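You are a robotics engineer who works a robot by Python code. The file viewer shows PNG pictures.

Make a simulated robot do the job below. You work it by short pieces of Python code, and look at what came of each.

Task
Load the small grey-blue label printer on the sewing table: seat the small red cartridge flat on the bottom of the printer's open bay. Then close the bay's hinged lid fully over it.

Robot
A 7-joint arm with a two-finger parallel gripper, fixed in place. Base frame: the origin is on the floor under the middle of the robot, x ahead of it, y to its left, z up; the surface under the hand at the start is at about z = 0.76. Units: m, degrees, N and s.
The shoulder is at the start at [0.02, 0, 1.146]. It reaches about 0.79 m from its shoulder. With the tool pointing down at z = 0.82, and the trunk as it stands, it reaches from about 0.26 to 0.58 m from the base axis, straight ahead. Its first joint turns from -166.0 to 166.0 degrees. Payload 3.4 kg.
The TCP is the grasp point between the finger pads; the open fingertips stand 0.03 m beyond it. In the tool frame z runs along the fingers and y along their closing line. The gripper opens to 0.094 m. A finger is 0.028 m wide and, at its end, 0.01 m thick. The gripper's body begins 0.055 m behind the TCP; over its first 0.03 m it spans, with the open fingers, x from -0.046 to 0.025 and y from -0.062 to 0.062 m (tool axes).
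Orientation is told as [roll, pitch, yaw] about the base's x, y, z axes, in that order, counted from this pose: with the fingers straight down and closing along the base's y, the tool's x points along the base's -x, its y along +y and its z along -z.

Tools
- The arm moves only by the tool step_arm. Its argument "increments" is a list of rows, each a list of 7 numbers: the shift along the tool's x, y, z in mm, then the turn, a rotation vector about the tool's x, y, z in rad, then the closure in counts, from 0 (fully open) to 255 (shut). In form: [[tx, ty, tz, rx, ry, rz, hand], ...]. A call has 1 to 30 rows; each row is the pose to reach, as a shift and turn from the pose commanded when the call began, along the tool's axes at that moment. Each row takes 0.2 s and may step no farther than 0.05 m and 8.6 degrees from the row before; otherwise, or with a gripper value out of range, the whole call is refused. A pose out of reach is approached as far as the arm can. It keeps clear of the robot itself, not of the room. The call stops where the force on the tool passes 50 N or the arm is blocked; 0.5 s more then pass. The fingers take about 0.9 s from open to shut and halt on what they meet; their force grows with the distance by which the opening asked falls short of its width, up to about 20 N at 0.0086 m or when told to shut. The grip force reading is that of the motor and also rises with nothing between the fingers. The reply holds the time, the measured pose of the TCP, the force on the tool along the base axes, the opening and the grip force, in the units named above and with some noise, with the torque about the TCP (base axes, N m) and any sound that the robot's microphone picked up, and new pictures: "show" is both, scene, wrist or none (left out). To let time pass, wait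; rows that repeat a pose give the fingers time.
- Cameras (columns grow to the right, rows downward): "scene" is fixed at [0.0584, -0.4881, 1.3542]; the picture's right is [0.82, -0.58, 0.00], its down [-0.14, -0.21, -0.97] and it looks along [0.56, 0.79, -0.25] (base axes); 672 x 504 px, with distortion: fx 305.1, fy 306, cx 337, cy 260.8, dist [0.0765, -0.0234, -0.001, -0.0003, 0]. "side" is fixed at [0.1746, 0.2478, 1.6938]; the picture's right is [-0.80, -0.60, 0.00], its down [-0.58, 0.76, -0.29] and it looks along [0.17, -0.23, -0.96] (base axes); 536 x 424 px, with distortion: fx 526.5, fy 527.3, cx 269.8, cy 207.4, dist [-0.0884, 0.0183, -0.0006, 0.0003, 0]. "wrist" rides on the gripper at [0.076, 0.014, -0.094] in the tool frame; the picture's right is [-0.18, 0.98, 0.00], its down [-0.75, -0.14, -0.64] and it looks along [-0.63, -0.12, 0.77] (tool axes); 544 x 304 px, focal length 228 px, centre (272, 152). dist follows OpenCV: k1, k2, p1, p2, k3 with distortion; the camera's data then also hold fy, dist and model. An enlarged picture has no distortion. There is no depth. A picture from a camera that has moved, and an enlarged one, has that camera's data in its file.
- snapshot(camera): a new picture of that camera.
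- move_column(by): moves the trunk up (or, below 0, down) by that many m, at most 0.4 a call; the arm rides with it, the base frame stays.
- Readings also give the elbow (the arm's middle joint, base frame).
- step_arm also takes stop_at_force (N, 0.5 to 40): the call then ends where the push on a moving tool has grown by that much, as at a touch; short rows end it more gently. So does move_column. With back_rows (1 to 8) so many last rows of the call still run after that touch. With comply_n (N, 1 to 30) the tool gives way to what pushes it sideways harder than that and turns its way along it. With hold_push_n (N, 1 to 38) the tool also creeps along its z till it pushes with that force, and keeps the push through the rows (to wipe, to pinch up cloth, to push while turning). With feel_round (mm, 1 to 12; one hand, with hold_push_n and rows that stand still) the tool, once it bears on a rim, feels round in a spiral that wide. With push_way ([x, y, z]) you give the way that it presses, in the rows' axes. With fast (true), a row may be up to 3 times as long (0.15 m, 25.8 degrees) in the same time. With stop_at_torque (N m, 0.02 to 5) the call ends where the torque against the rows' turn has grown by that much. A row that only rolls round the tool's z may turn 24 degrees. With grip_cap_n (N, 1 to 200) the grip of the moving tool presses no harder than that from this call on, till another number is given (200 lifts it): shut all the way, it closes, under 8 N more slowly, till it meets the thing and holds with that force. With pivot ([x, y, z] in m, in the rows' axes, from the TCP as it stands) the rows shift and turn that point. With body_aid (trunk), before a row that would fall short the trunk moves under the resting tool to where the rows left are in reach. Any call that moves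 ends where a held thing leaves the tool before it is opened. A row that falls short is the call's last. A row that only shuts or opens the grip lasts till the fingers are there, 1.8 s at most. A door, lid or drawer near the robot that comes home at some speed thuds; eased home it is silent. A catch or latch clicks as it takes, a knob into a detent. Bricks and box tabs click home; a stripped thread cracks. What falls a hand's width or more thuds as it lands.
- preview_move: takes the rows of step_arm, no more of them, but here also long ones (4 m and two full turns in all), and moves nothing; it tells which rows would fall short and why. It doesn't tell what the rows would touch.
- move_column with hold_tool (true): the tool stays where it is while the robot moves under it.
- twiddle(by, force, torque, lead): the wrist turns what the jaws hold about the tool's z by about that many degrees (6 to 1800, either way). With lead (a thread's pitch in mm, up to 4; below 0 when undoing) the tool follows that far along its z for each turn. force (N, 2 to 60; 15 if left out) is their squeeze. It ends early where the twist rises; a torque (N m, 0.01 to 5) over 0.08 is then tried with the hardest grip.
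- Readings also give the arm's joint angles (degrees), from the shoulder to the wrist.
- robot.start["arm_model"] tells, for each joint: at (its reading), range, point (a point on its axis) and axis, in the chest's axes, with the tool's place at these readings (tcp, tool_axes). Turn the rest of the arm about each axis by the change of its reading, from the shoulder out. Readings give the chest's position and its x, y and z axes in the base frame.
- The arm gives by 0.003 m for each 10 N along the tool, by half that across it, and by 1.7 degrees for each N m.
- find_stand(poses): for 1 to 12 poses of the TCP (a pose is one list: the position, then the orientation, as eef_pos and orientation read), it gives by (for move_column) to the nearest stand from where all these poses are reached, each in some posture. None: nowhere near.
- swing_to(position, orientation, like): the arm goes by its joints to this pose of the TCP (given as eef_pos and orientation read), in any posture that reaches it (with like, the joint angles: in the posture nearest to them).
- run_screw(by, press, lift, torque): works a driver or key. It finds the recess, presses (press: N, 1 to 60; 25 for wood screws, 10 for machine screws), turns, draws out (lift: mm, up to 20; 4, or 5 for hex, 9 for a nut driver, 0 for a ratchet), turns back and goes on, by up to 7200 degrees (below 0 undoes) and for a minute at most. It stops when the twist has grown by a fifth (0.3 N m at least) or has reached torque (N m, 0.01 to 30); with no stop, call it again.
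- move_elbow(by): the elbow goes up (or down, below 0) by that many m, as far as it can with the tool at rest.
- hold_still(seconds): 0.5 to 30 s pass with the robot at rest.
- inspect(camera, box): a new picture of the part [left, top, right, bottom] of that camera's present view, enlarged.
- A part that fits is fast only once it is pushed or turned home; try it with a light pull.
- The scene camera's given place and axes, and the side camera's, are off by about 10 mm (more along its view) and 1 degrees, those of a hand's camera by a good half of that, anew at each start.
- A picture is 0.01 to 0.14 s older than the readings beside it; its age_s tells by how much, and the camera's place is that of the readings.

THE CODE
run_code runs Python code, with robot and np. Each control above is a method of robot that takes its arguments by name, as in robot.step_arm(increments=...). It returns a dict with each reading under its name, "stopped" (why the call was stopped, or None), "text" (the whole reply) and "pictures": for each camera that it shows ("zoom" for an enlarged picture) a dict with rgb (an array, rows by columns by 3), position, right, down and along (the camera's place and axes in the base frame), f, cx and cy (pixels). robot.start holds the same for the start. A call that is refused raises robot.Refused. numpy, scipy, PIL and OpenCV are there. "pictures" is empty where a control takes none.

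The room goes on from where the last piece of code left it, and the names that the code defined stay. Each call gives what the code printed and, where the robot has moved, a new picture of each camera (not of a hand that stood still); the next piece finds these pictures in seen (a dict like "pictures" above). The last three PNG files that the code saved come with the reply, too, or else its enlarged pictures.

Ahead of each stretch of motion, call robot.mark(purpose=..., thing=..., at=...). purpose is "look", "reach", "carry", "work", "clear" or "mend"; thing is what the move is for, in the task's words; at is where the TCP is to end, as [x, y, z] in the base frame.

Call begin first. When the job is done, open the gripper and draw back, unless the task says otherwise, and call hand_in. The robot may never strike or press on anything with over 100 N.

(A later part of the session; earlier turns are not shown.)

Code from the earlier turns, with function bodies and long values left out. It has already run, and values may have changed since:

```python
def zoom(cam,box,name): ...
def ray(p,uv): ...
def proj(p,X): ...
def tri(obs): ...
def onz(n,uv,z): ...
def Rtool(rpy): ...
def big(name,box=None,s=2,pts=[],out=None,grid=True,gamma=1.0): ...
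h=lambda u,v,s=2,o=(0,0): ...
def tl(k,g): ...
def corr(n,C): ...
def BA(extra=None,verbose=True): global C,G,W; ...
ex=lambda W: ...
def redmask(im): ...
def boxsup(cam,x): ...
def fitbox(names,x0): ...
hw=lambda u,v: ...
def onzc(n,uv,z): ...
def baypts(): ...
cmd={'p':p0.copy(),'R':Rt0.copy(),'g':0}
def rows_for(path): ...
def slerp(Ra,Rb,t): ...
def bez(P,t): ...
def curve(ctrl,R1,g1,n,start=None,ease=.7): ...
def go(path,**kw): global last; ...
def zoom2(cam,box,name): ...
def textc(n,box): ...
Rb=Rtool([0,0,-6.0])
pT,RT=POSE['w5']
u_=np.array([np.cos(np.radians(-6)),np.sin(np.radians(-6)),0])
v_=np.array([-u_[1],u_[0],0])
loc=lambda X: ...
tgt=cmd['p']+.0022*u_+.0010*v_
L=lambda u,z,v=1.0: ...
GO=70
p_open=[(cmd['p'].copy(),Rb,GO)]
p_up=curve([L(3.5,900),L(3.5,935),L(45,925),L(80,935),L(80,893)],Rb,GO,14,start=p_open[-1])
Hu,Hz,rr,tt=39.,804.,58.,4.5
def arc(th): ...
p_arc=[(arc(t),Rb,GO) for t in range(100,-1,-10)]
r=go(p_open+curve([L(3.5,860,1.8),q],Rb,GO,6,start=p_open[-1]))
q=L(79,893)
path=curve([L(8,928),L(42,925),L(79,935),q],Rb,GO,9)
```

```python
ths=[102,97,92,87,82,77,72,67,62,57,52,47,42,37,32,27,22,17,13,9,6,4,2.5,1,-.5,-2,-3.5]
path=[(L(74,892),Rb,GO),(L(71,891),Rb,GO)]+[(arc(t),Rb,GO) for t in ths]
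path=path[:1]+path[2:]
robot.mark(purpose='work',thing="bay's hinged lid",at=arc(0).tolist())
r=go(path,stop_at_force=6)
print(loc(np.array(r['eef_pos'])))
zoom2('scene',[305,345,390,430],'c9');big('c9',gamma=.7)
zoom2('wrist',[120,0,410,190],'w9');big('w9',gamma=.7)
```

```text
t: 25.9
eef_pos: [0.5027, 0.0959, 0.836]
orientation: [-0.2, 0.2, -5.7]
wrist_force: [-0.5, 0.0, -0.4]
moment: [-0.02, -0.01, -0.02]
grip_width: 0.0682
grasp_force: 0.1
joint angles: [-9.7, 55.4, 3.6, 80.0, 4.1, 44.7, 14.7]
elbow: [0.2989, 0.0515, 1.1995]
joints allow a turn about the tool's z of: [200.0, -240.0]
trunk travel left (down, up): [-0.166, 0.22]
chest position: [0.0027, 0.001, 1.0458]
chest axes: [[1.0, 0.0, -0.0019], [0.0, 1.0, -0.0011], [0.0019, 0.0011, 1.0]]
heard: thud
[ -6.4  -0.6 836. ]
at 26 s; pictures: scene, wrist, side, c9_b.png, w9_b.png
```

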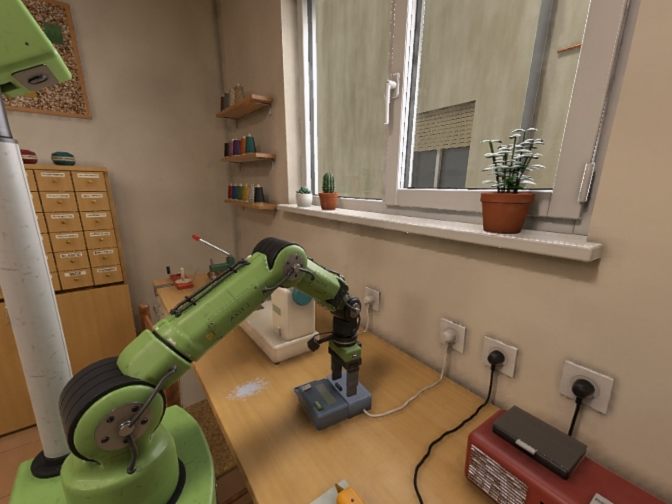

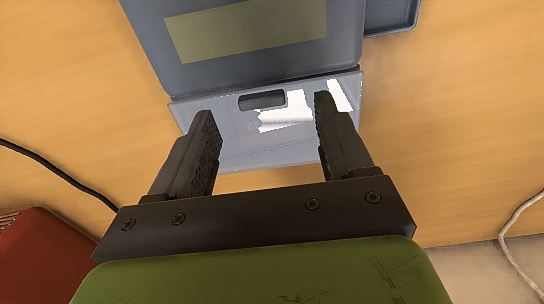

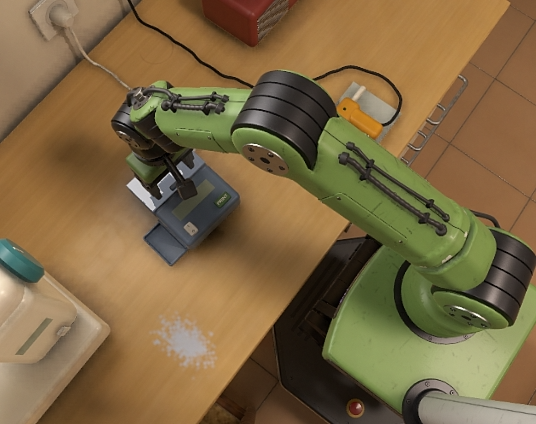

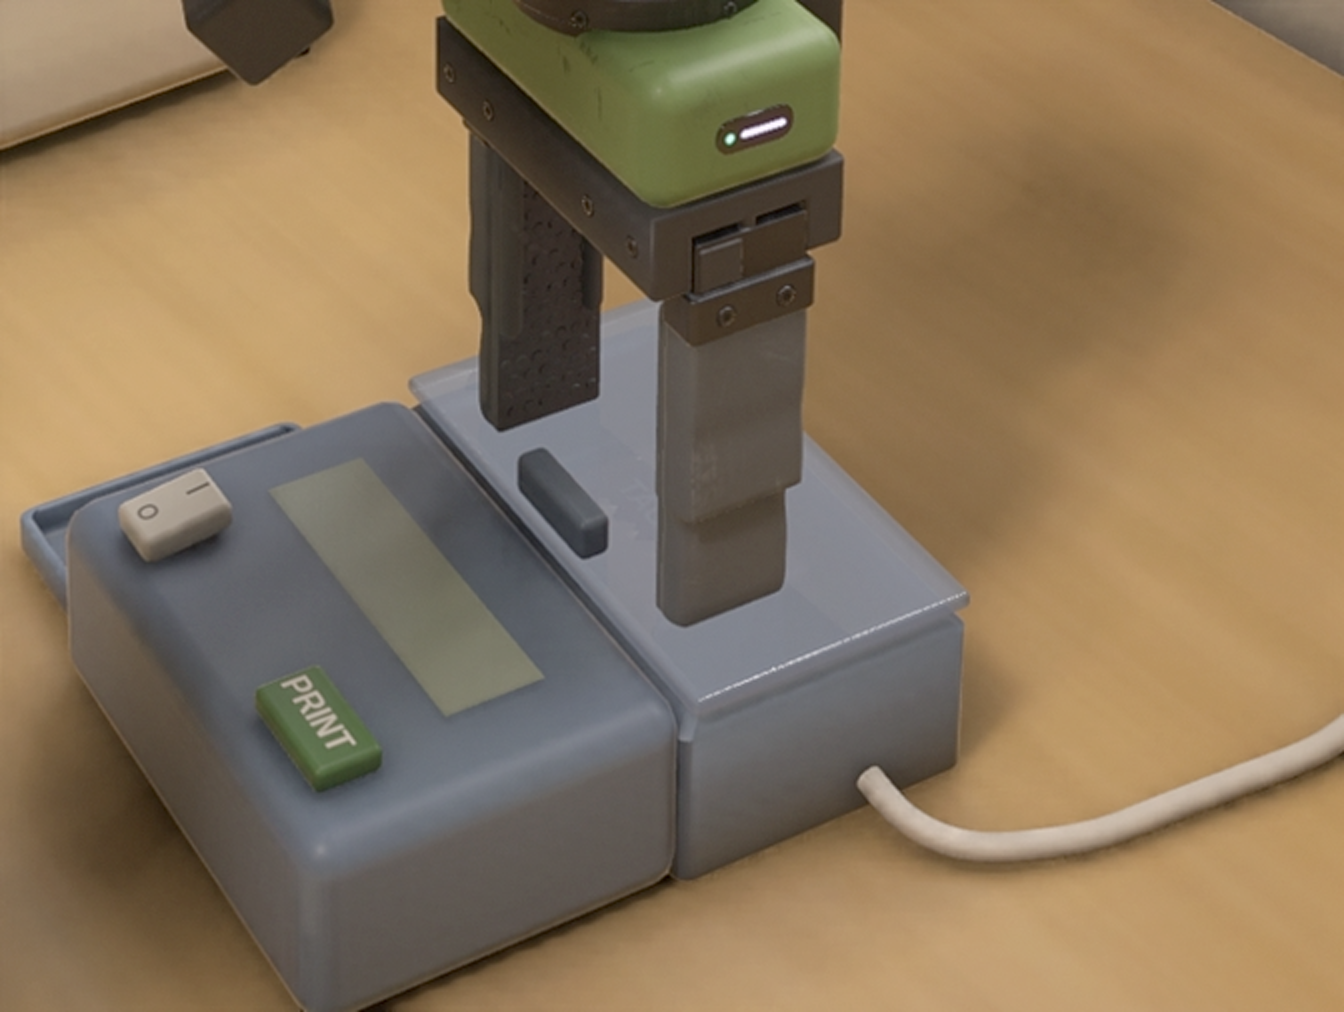

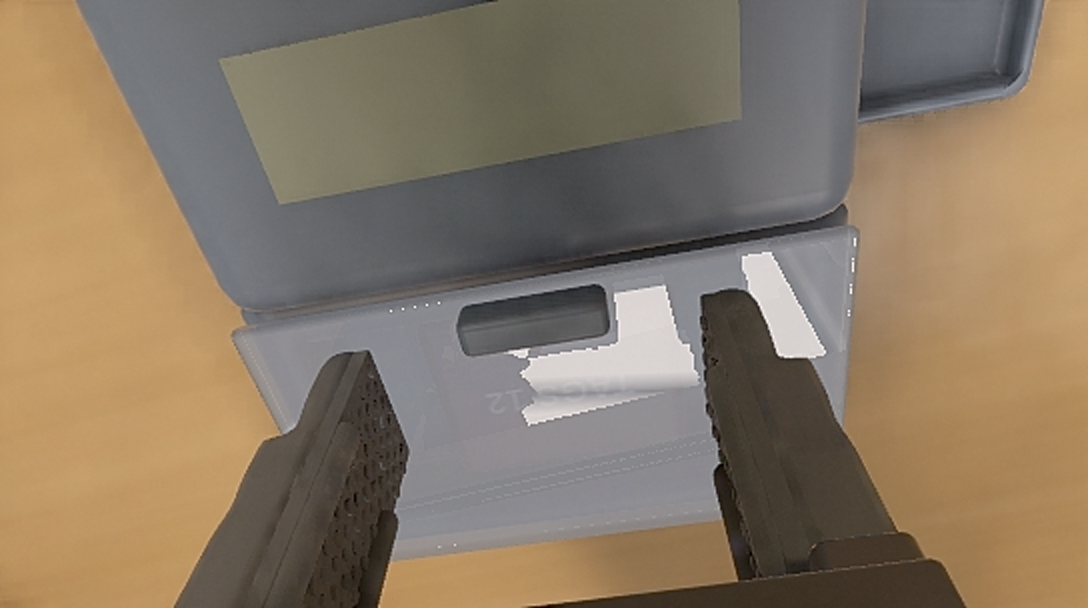

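```python
def onv(n,uv,v):
    o,d=ray(corr(n,C),uv);t=(v/1000-(o-pT)@v_)/(d@v_);return loc(o+t*d)
for lab,uv,v in [('front R',h(702,698),-63.7),('rear R',h(965,594),-63.7),('front L',h(410,381),65.5),('wall front',h(688,739),-63.7),('wall rear',h(963,622),-63.7)]:
    print(lab,onv('c9',uv,v))
for k,uv in {'disp_fr':(545,677),'disp_nr':(447,716),'disp_nl':(268,490),'disp_fl':(361,458)}.items(): print(k,loc(onzc('c9',h(*uv),.806)),loc(W[k]))
zoom2('scene',[335,385,380,420],'c10');big('c10',gamma=.7)
```

```text
front R [-28.5 -63.7 806.2]
rear R [ 39.4 -63.7 805.6]
front L [-29.2  65.5 804.3]
wall front [-31.8 -63.7 797.5]
wall rear [ 39.1 -63.7 798.6]
disp_fr [-53.8 -41.7 806. ] [-53.6 -41.5 805.9]
disp_nr [-77.4 -41.9 806. ] [-77.6 -41.7 806.1]
disp_nl [-77.5  43.2 806. ] [-77.8  43.3 806.1]
disp_fl [-53.8  43.1 806. ] [-54.   43.5 806. ]
at 26 s; pictures: c10_b.png
```

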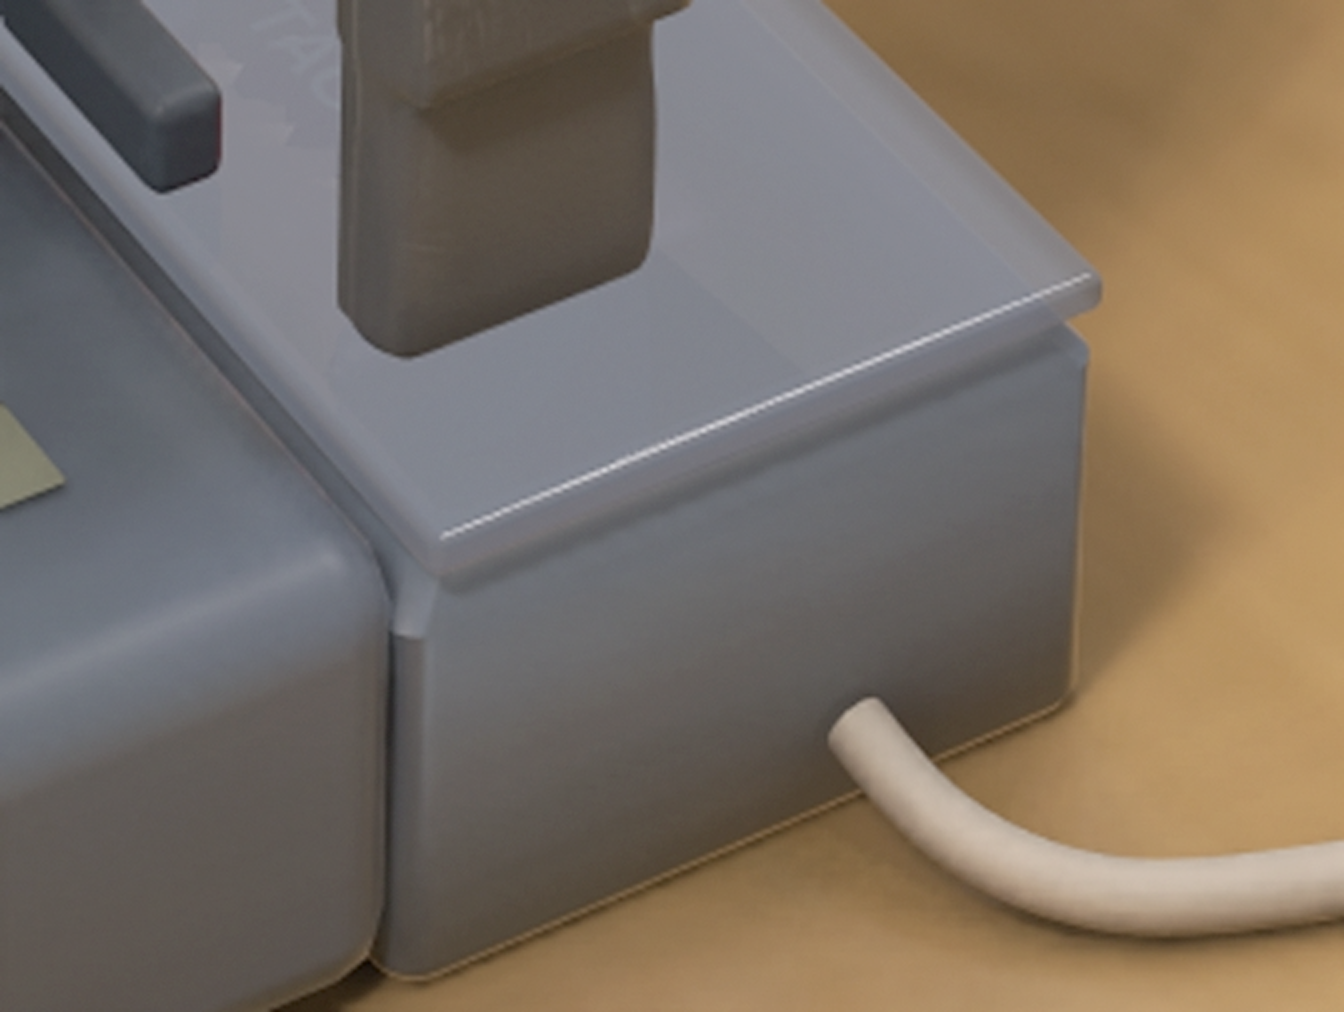

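```python
c0=cmd['p'].copy()
robot.mark(purpose='work',thing="bay's hinged lid",at=(c0-[0,0,.002]).tolist())
r=go([(c0-np.array([0,0,.0012*i]),Rb,GO) for i in range(1,7)],stop_at_force=7)
zoom2('scene',[335,385,380,420],'c11');big('c11',gamma=.7)
```

```text
t: 27.4
eef_pos: [0.5025, 0.0978, 0.8347]
orientation: [-0.1, 0.2, -5.6]
wrist_force: [0.1, -0.9, 1.2]
moment: [0.07, 0.0, 0.02]
grip_width: 0.0681
grasp_force: 0.1
joint angles: [-9.7, 55.6, 3.6, 79.6, 4.1, 44.8, 14.6]
elbow: [0.2989, 0.0505, 1.197]
joints allow a turn about the tool's z of: [200.0, -240.0]
trunk travel left (down, up): [-0.166, 0.22]
chest position: [0.0025, 0.001, 1.0458]
chest axes: [[1.0, 0.0, -0.0017], [0.0, 1.0, -0.001], [0.0017, 0.001, 1.0]]
stopped in row 5: the force on the tool changed by as much as was asked; the commanded pose now lies on the row's line, as far along as the tool got
at 27 s; pictures: scene, wrist, side, c11_b.png
```

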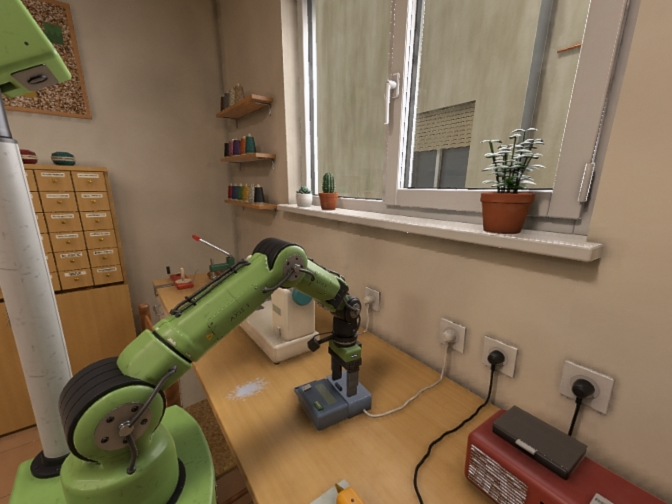

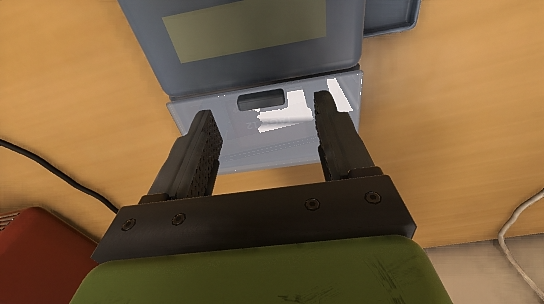

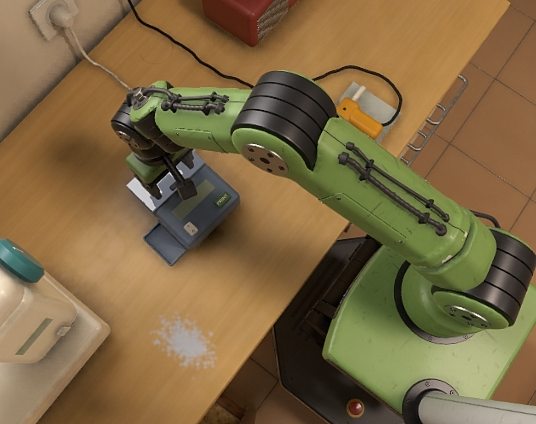

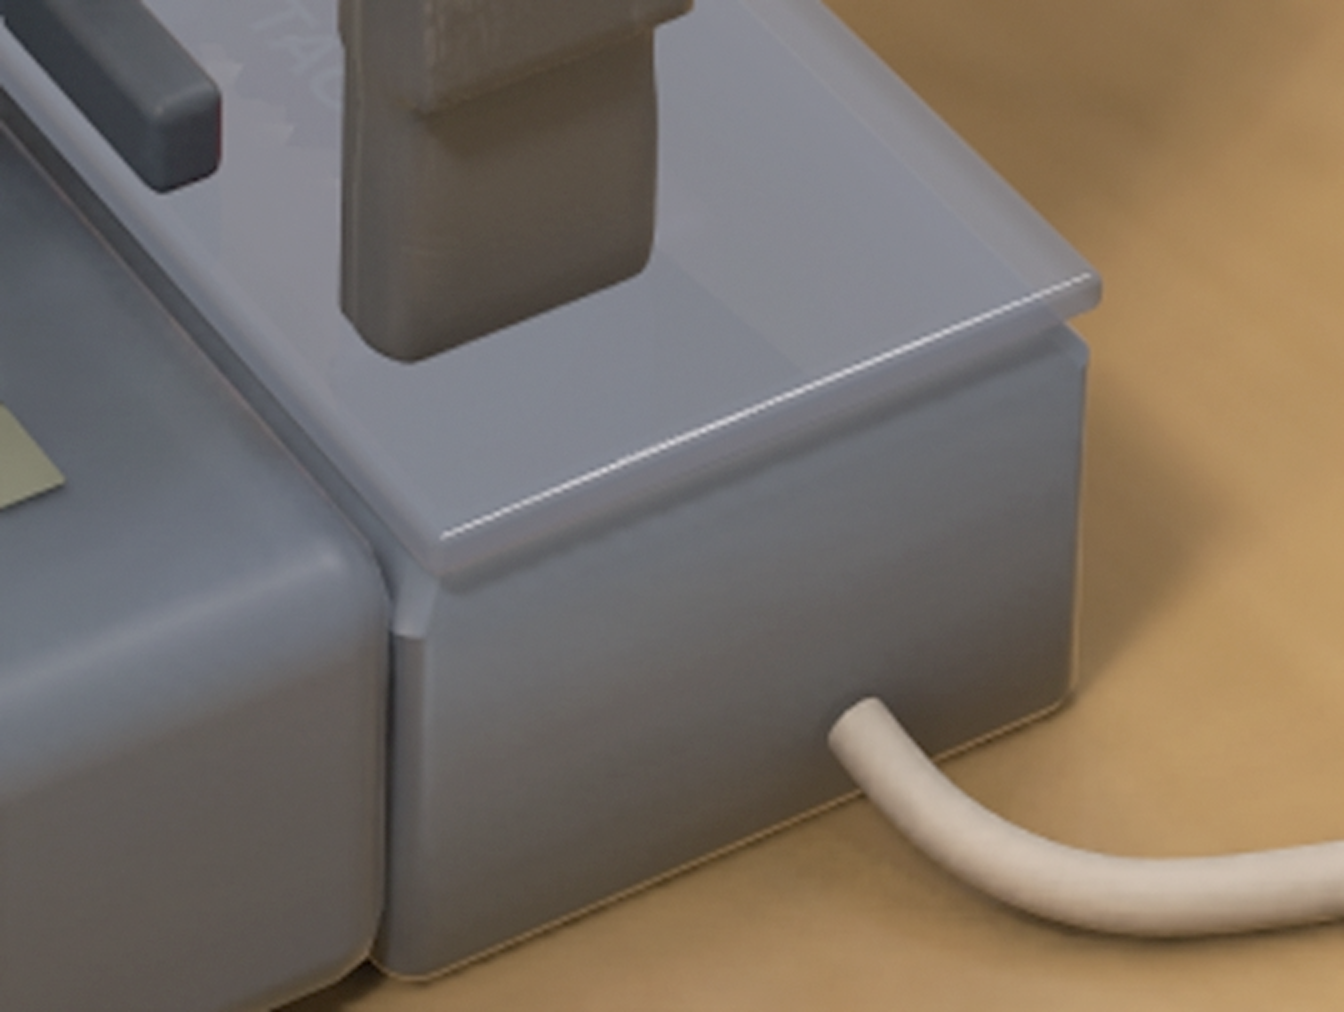

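```python
cmd['R']=Rb
q=np.array([.46,.06,.98])
robot.mark(purpose='clear',thing="bay's hinged lid",at=q.tolist())
path=curve([cmd['p']+[0,0,.08],q],Rb,0,8)
path[0]=(path[0][0],Rb,GO)
go(path)
zoom2('scene',[285,350,390,440],'c12');big('c12',gamma=.8)
zoom2('side',[105,115,260,275],'s12');big('s12',gamma=.8)
zoom2('wrist',[200,0,400,140],'w12');big('w12',gamma=.8)
```

```text
t: 29.9
eef_pos: [0.4604, 0.0589, 0.9797]
orientation: [-0.2, 0.0, -6.1]
wrist_force: [0.8, 0.5, -1.2]
moment: [0.04, 0.01, 0.01]
grip_width: 0.0919
grasp_force: 0.1
joint angles: [-6.3, 33.7, 2.8, 89.0, 3.1, 57.3, 12.1]
elbow: [0.2244, 0.0259, 1.2982]
joints allow a turn about the tool's z of: [200.0, -220.0]
trunk travel left (down, up): [-0.166, 0.22]
chest position: [0.0024, 0.0009, 1.0458]
chest axes: [[1.0, 0.0, -0.0017], [0.0, 1.0, -0.0009], [0.0017, 0.0009, 1.0]]
at 30 s; pictures: scene, wrist, side, c12_b.png, s12_b.png, w12_b.png
```

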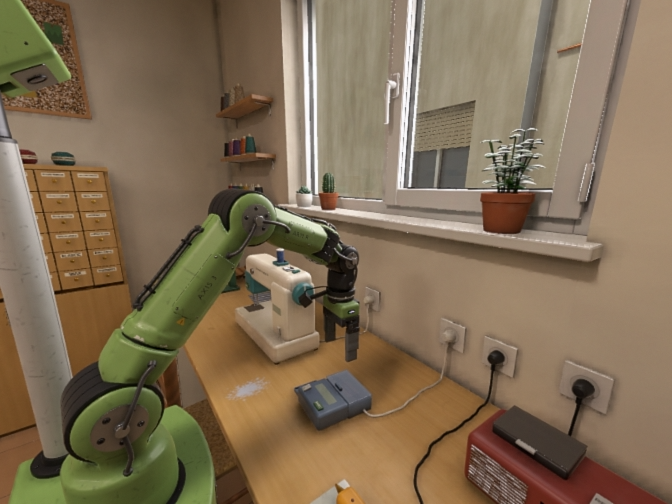

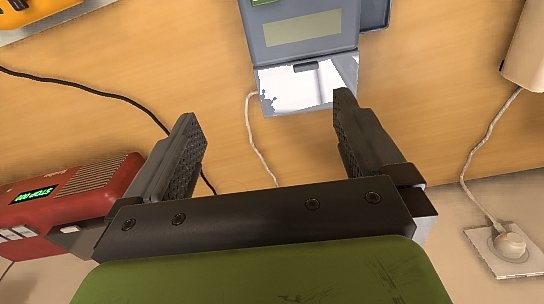

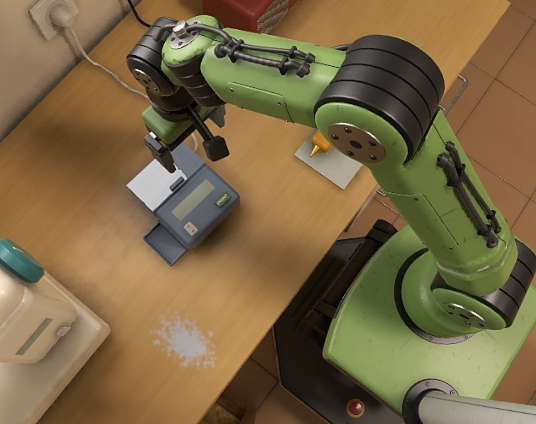

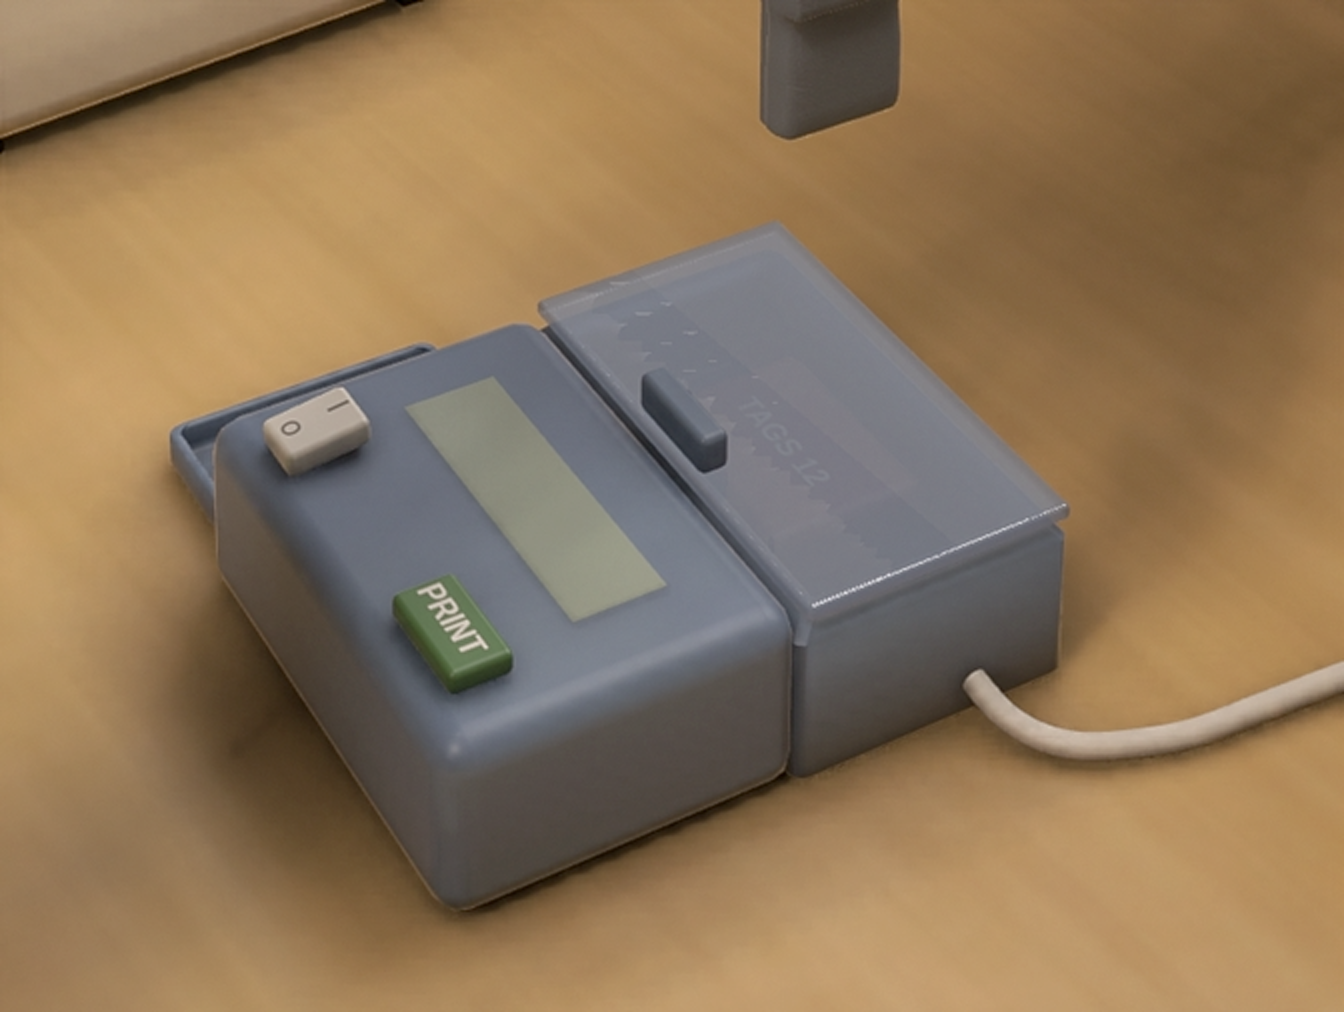

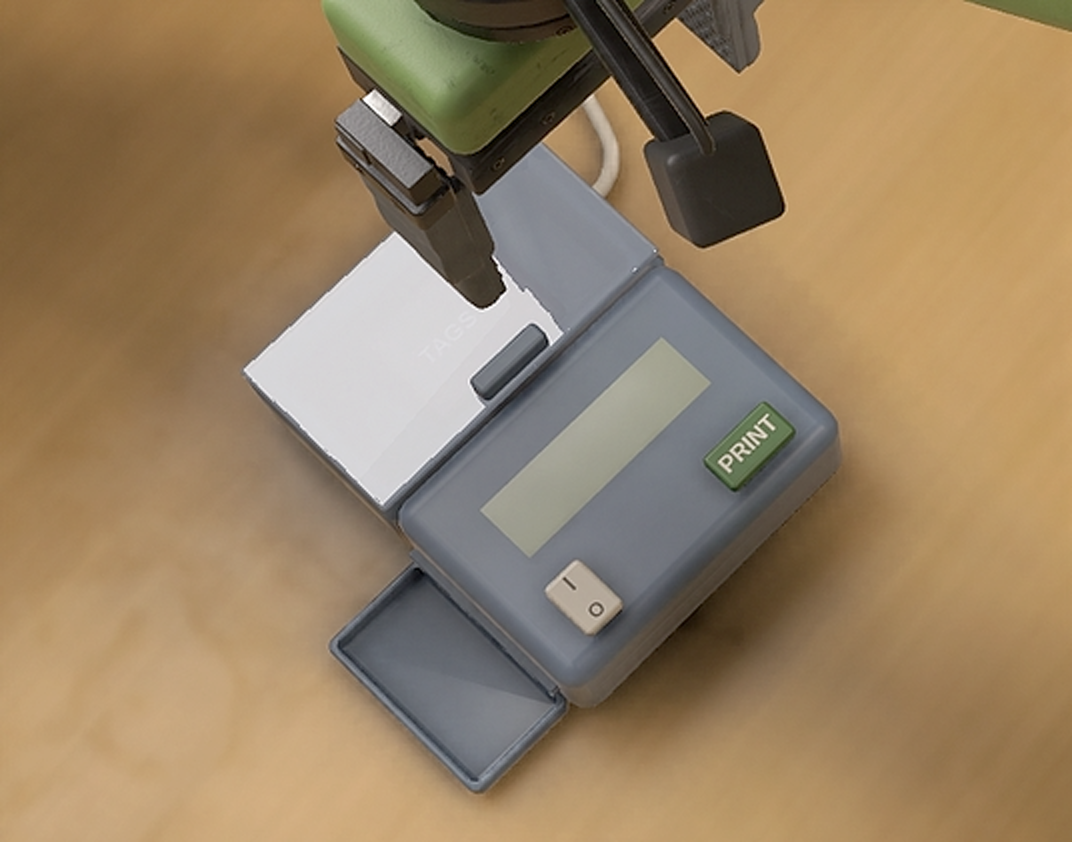

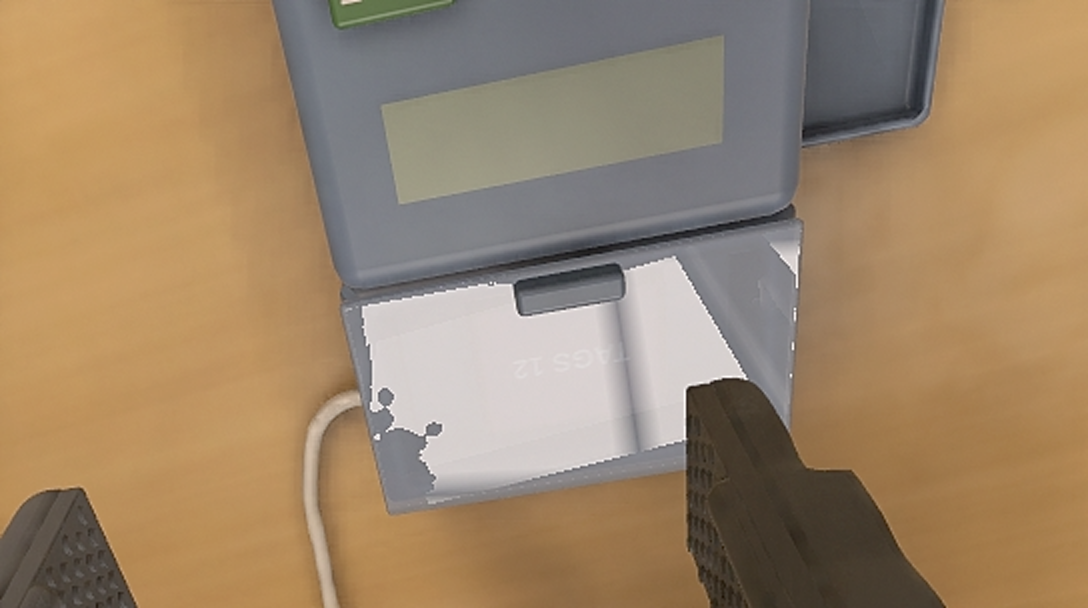

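Request:
hand_in()

```text
Handed in.
```

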